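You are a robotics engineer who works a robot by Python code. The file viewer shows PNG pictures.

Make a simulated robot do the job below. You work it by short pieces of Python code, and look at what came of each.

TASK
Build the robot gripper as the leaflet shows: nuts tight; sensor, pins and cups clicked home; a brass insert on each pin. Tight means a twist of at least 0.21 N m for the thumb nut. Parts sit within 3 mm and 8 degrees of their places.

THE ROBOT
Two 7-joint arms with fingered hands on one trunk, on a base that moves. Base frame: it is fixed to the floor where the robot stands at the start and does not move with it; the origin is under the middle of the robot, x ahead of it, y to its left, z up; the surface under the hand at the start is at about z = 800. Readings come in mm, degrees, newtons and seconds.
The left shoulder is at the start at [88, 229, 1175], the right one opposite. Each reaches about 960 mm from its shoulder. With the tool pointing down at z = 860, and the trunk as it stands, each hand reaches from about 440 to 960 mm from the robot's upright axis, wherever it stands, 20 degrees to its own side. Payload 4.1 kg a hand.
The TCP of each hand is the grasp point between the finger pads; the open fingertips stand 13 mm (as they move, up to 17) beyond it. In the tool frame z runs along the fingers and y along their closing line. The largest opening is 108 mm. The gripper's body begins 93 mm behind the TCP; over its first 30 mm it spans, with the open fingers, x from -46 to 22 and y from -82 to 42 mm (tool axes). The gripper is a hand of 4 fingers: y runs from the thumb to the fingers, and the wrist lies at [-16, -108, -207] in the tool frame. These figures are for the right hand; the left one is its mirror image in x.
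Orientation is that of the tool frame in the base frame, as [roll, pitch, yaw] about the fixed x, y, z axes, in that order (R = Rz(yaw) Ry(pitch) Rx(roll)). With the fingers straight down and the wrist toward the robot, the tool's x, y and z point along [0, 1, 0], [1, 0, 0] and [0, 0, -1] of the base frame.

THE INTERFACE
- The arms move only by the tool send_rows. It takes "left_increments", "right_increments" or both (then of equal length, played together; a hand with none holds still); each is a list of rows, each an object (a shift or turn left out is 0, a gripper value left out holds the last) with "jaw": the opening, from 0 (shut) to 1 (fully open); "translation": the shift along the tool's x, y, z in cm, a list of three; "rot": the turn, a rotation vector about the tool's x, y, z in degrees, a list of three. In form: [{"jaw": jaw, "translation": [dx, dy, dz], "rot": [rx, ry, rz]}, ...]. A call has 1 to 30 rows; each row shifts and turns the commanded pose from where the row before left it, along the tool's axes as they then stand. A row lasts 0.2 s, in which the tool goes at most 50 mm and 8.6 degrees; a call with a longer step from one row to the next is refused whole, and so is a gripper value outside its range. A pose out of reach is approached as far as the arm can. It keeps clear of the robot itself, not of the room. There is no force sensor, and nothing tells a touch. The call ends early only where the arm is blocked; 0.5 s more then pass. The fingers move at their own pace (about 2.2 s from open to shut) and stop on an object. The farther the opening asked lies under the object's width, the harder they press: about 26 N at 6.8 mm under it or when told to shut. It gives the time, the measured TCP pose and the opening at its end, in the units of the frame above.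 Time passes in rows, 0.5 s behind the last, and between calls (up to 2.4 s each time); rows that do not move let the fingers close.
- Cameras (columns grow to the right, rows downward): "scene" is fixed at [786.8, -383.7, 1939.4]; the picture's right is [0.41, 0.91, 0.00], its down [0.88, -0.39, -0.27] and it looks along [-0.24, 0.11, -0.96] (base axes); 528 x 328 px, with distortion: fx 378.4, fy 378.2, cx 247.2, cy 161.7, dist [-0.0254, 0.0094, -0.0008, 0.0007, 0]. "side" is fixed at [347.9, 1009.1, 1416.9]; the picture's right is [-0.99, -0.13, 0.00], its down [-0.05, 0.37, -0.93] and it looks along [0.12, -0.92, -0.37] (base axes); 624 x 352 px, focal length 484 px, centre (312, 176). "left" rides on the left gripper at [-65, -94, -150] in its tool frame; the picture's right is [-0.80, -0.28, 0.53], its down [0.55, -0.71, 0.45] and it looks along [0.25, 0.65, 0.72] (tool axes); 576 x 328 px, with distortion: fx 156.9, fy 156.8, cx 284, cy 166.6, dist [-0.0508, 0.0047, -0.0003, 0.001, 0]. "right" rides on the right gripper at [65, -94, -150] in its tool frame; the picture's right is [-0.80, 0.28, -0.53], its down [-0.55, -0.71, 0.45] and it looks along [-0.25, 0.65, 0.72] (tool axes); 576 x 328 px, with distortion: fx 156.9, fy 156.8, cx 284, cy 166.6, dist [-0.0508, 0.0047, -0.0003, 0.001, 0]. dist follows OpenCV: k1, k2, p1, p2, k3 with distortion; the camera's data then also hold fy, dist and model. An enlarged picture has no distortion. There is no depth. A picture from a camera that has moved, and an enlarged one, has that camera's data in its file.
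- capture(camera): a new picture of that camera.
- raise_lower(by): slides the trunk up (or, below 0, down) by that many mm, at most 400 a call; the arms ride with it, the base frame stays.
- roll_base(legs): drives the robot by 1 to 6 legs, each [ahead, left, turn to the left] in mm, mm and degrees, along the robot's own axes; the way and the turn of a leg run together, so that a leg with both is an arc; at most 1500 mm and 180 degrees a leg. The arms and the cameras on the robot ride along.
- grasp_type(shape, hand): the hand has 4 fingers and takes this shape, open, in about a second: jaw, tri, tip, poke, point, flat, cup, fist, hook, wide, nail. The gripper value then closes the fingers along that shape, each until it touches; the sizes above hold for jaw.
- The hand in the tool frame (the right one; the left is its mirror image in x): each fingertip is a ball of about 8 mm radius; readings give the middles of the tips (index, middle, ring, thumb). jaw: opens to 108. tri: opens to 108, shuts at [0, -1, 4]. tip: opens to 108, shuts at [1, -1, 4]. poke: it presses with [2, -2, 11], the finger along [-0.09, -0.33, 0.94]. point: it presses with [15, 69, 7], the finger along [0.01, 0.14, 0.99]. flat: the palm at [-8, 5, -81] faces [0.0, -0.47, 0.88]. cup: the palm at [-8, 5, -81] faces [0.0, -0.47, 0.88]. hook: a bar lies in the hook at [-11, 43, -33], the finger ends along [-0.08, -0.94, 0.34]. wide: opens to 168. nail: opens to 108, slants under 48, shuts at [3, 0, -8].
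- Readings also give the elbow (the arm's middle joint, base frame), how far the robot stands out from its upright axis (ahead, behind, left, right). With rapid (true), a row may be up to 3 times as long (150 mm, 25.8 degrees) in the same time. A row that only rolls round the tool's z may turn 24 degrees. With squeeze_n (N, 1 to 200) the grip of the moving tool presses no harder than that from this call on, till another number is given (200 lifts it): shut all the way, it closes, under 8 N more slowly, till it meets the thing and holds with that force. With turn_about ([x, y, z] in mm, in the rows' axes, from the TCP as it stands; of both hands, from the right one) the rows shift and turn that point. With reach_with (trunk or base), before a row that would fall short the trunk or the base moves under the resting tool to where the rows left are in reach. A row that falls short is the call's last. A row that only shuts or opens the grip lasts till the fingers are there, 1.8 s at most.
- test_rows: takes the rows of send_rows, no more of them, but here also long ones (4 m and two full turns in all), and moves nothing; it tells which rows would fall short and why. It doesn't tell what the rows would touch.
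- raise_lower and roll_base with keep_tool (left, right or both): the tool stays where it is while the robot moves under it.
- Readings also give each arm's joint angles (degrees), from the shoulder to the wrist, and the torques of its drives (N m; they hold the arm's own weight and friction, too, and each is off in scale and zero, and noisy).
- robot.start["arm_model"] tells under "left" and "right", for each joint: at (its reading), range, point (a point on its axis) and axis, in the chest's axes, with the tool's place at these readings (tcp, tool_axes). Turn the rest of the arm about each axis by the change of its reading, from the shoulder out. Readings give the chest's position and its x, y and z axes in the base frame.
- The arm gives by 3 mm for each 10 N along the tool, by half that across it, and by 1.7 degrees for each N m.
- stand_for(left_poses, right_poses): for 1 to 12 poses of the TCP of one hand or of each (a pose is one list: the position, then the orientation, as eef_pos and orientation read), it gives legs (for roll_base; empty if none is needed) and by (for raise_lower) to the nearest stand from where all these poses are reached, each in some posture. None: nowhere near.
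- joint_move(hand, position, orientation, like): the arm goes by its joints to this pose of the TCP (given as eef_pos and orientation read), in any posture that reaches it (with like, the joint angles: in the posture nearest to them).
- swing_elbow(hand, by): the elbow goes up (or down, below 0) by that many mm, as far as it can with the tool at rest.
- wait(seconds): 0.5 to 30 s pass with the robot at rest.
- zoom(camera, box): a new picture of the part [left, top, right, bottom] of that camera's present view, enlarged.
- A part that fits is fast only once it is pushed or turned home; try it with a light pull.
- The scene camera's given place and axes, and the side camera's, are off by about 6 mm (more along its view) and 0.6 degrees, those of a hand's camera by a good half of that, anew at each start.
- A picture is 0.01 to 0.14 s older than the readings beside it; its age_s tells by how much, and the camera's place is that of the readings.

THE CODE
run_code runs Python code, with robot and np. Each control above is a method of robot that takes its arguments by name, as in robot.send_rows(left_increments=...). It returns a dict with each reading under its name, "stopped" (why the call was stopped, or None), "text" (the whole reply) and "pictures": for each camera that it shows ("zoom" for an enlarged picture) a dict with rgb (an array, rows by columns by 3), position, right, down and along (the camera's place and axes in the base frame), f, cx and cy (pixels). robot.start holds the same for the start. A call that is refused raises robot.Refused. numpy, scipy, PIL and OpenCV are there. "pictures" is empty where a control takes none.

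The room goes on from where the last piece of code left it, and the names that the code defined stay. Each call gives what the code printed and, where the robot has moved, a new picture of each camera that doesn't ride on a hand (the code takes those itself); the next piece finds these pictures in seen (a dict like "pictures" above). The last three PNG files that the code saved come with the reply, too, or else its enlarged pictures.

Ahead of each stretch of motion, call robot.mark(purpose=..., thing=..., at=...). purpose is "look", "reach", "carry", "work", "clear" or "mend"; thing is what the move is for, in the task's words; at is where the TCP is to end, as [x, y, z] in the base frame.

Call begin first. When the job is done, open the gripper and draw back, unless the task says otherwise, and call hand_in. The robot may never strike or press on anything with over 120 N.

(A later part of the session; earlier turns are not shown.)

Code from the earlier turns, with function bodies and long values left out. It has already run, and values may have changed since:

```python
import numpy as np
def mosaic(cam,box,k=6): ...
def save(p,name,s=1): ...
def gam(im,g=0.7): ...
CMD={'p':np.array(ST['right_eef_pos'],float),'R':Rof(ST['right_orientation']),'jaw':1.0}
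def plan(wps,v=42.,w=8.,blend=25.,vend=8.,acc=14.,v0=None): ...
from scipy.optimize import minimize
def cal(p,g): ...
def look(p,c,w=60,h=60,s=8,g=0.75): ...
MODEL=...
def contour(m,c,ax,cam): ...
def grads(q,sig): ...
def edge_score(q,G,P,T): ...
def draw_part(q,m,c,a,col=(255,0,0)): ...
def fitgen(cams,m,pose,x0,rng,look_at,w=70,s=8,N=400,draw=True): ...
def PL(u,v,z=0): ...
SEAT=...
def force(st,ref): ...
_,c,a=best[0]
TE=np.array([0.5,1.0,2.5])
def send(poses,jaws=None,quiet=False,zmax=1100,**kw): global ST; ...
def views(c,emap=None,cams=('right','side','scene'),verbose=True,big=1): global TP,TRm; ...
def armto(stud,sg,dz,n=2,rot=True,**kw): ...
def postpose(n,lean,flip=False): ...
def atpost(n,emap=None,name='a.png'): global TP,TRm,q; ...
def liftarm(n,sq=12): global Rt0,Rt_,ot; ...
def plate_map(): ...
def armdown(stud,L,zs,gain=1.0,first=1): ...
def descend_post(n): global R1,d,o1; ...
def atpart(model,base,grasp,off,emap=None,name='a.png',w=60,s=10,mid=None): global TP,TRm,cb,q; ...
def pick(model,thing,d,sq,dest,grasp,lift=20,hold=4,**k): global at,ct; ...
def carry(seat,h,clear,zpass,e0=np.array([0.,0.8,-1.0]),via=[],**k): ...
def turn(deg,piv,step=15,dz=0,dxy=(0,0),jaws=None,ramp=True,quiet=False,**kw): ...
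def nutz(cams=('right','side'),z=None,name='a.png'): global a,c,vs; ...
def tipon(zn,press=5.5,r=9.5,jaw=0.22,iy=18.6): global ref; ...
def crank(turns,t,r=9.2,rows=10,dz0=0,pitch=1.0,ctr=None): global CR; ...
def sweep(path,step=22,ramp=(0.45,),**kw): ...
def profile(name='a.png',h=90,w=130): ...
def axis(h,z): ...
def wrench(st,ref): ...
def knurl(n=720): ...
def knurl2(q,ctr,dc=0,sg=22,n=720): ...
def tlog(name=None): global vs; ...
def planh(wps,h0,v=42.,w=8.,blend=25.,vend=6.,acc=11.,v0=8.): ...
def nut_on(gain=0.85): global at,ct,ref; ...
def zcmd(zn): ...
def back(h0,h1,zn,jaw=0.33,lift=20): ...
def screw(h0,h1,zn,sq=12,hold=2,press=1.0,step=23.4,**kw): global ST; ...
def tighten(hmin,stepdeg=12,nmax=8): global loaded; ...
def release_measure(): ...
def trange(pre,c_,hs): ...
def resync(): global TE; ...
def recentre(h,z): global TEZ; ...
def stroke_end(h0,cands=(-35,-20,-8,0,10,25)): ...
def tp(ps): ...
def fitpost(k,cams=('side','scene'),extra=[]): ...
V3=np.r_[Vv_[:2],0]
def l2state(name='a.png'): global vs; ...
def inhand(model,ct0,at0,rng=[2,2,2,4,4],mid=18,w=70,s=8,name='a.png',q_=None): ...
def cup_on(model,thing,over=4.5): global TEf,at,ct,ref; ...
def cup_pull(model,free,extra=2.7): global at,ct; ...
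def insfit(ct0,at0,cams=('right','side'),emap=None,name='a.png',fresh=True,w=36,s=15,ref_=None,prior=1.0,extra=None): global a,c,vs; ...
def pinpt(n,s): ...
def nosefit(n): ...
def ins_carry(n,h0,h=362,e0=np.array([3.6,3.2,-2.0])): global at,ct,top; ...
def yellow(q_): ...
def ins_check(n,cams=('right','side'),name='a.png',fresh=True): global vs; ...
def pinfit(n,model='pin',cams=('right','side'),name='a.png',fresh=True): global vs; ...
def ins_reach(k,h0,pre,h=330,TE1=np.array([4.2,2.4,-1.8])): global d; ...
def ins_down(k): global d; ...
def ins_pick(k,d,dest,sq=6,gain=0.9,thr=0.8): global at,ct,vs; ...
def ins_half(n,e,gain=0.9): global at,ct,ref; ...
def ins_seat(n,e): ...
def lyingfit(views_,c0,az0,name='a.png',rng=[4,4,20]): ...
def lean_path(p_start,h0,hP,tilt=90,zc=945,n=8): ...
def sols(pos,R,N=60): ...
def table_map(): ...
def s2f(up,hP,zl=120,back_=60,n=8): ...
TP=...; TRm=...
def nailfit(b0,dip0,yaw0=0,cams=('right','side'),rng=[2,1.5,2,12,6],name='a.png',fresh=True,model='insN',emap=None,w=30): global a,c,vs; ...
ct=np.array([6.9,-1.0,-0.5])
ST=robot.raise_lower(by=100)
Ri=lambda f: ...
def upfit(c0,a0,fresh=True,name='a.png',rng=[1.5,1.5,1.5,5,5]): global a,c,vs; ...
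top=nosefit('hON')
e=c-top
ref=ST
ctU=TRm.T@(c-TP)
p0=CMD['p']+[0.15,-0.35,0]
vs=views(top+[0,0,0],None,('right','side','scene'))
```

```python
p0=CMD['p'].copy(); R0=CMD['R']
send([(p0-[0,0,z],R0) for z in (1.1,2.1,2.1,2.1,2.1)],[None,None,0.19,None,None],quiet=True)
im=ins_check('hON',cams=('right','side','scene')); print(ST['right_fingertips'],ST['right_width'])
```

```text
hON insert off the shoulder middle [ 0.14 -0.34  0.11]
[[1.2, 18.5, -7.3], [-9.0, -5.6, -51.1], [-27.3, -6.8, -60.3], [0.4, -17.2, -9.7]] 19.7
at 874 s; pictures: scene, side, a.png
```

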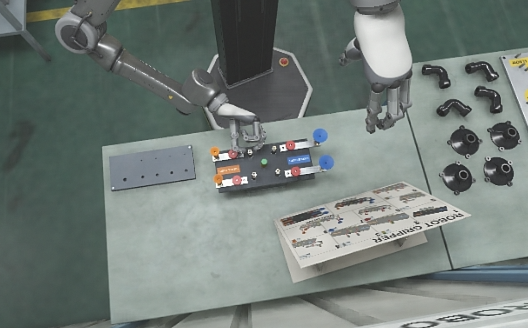

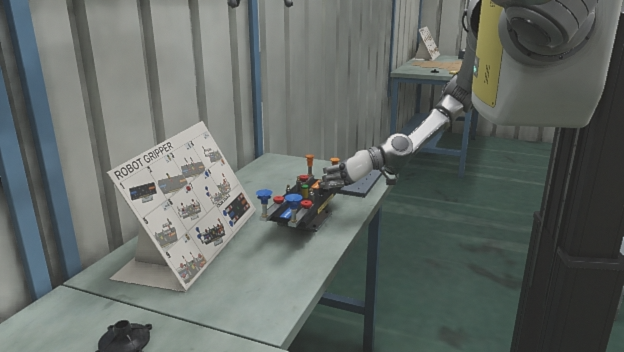

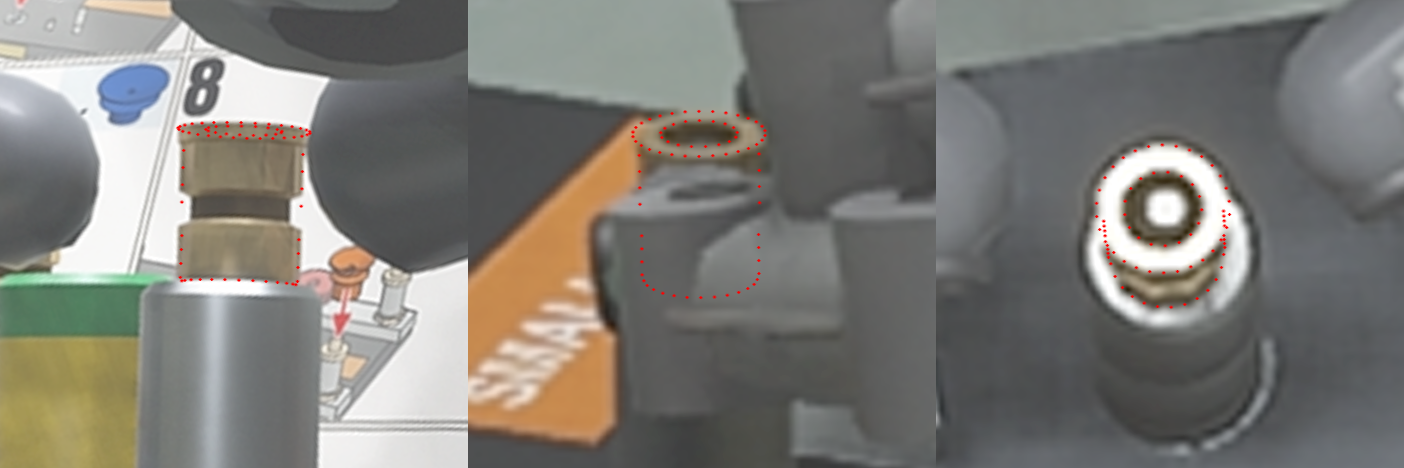

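```python
p0=CMD['p'].copy(); end=p0-V3*85+[0,0,125]
robot.mark(purpose="clear",thing="brass insert",at=[float(v) for v in end+TE])
ps=plan([(p0-V3*26+[0,0,12],None),(end,None)],v=34,v0=7,acc=9,vend=8,blend=[14])
js=[None]*len(ps); js[4]=1.0
if tp(ps):
    send(ps+[ps[-1]]*4,js+[None]*4); print(ST['right_width'])
fv=[cal(mosaic('scene',[200,120,345,205]),'scene'),cal(mosaic('side',[250,145,365,235]),'side')]
save(look(fv[0],PL(15,0,30),420,230,3)['rgb'],'a.png'); save(look(fv[1],PL(15,0,30),260,240,4)['rgb'],'b.png')
```

```text
8 every row is in reach
 t 876.6 pos [ 396.2 -220.8 1031.4] h 75.2 err [ 2.72  4.09 -3.82] rerr [-0.08 -0.2   0.17] w 100.0 stopped None
100.0
at 878 s; pictures: scene, side, a.png, b.png
```

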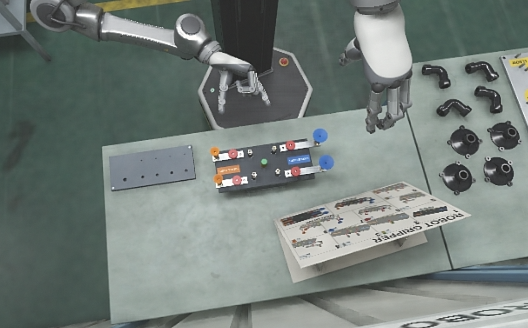

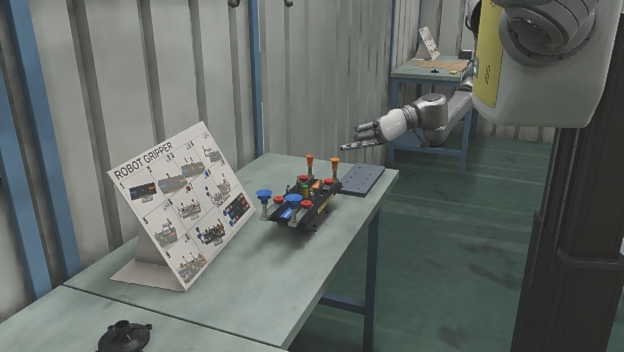

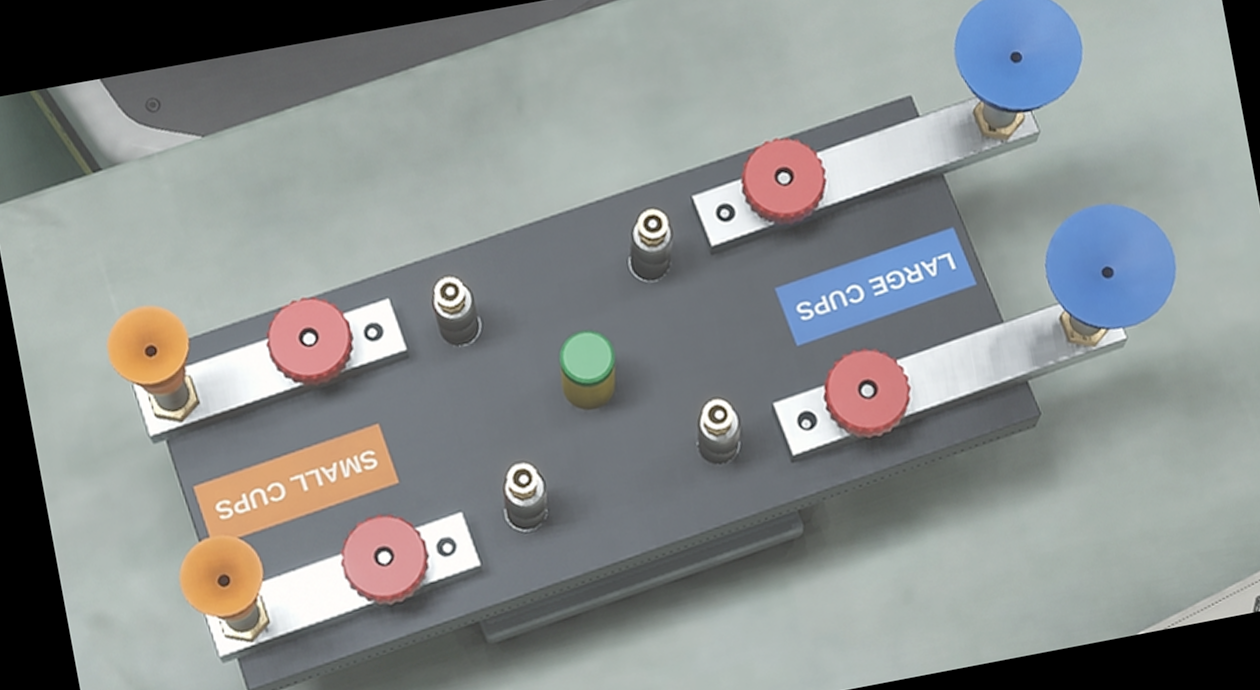

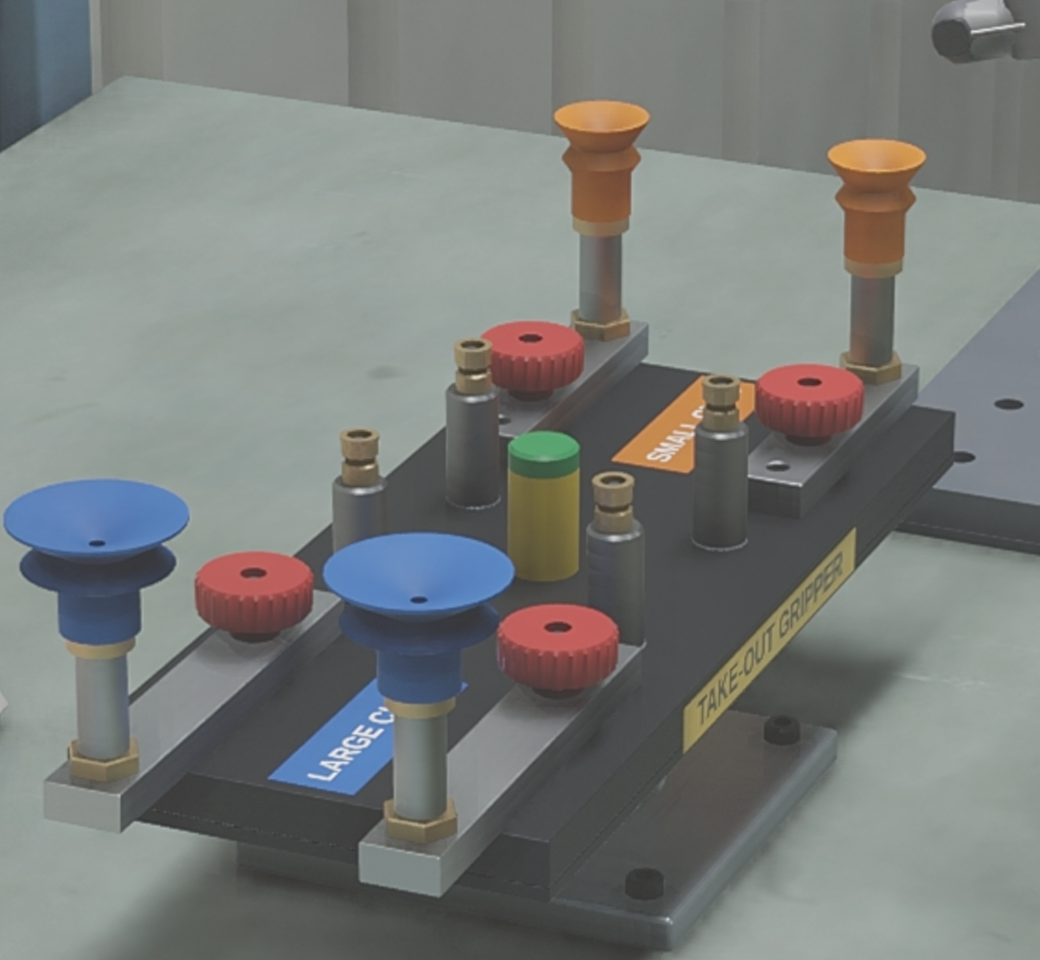

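```python
def rep(name,m,c0,mid,w):
    def pose(x):
        a_=np.r_[np.radians(x[3:5]),1]; a_/=np.linalg.norm(a_); return c0+x[:3]-(a_-[0,0,1])*mid,a_
    x,c_,a_,qs=fitgen(fv,m,pose,np.zeros(5),[2,2,1,3,3],c0+[0,0,mid],w=w,s=8,N=250)
    print('%-10s off %5.1f mm (z %+.1f)  tilt %.1f deg'%(name,np.linalg.norm(x[:3]),(c_-c0)[2],np.degrees(np.arccos(a_[2]))))
rep('sensor',dict(seg=MODEL['sen']['seg'][:2],circ=MODEL['sen']['circ']),SEAT['hC'],17,50)
for n in ('hBN','hBF','hON','hOF'):
    rep('pin '+n,MODEL['pinB'],SEAT[n],15,50); rep('insert '+n,MODEL['ins'],SEAT[n]+[0,0,31],6,26)
for n in ('sBN','sBF','sON','sOF'): rep('nut '+n,MODEL['nut'],np.r_[SEAT[n][:2],880.],10,46)
for n,m,u_,v_ in (('BF','cupB',165,40),('BN','cupB',165,-40),('OF','cupO',-135,40),('ON','cupO',-135,-40)): rep('cup '+n,MODEL[m],PL(u_,v_,45),14,60)
m1=mosaic('side',[160,228,215,290]); m2=mosaic('scene',[272,175,475,285])
save(m1['rgb'],'a.png'); save(m2['rgb'][::-1,::-1].copy(),'b.png')
```

```text
sensor     off   0.3 mm (z +0.3)  tilt 0.1 deg
pin hBN    off   1.0 mm (z +0.7)  tilt 1.7 deg
insert hBN off   1.3 mm (z +0.4)  tilt 0.8 deg
pin hBF    off   1.0 mm (z +0.9)  tilt 1.2 deg
insert hBF off   2.1 mm (z +0.3)  tilt 2.0 deg
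pin hON    off   0.7 mm (z +0.4)  tilt 0.4 deg
insert hON off   1.9 mm (z +0.2)  tilt 1.5 deg
pin hOF    off   0.7 mm (z +0.4)  tilt 1.0 deg
insert hOF off   0.2 mm (z +0.2)  tilt 1.5 deg
nut sBN    off   0.2 mm (z -0.0)  tilt 0.2 deg
nut sBF    off   0.1 mm (z -0.0)  tilt 0.8 deg
nut sON    off   0.1 mm (z -0.1)  tilt 0.7 deg
nut sOF    off   0.0 mm (z -0.0)  tilt 0.8 deg
cup BF     off   0.8 mm (z +0.1)  tilt 0.3 deg
cup BN     off   0.4 mm (z +0.1)  tilt 0.3 deg
cup OF     off   0.6 mm (z +0.1)  tilt 0.8 deg
cup ON     off   0.7 mm (z +0.1)  tilt 0.5 deg
at 881 s; pictures: a.png, b.png
```

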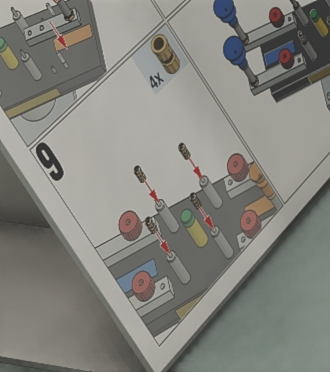

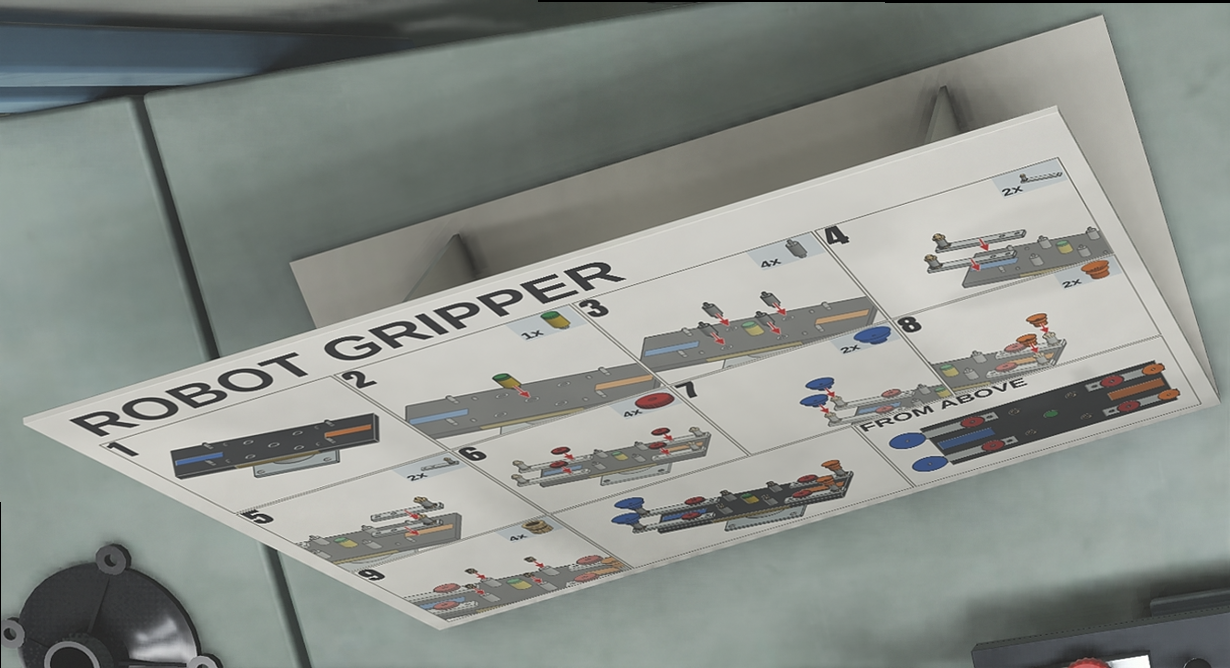

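Request:
hand_in()

```text
Handed in.
```

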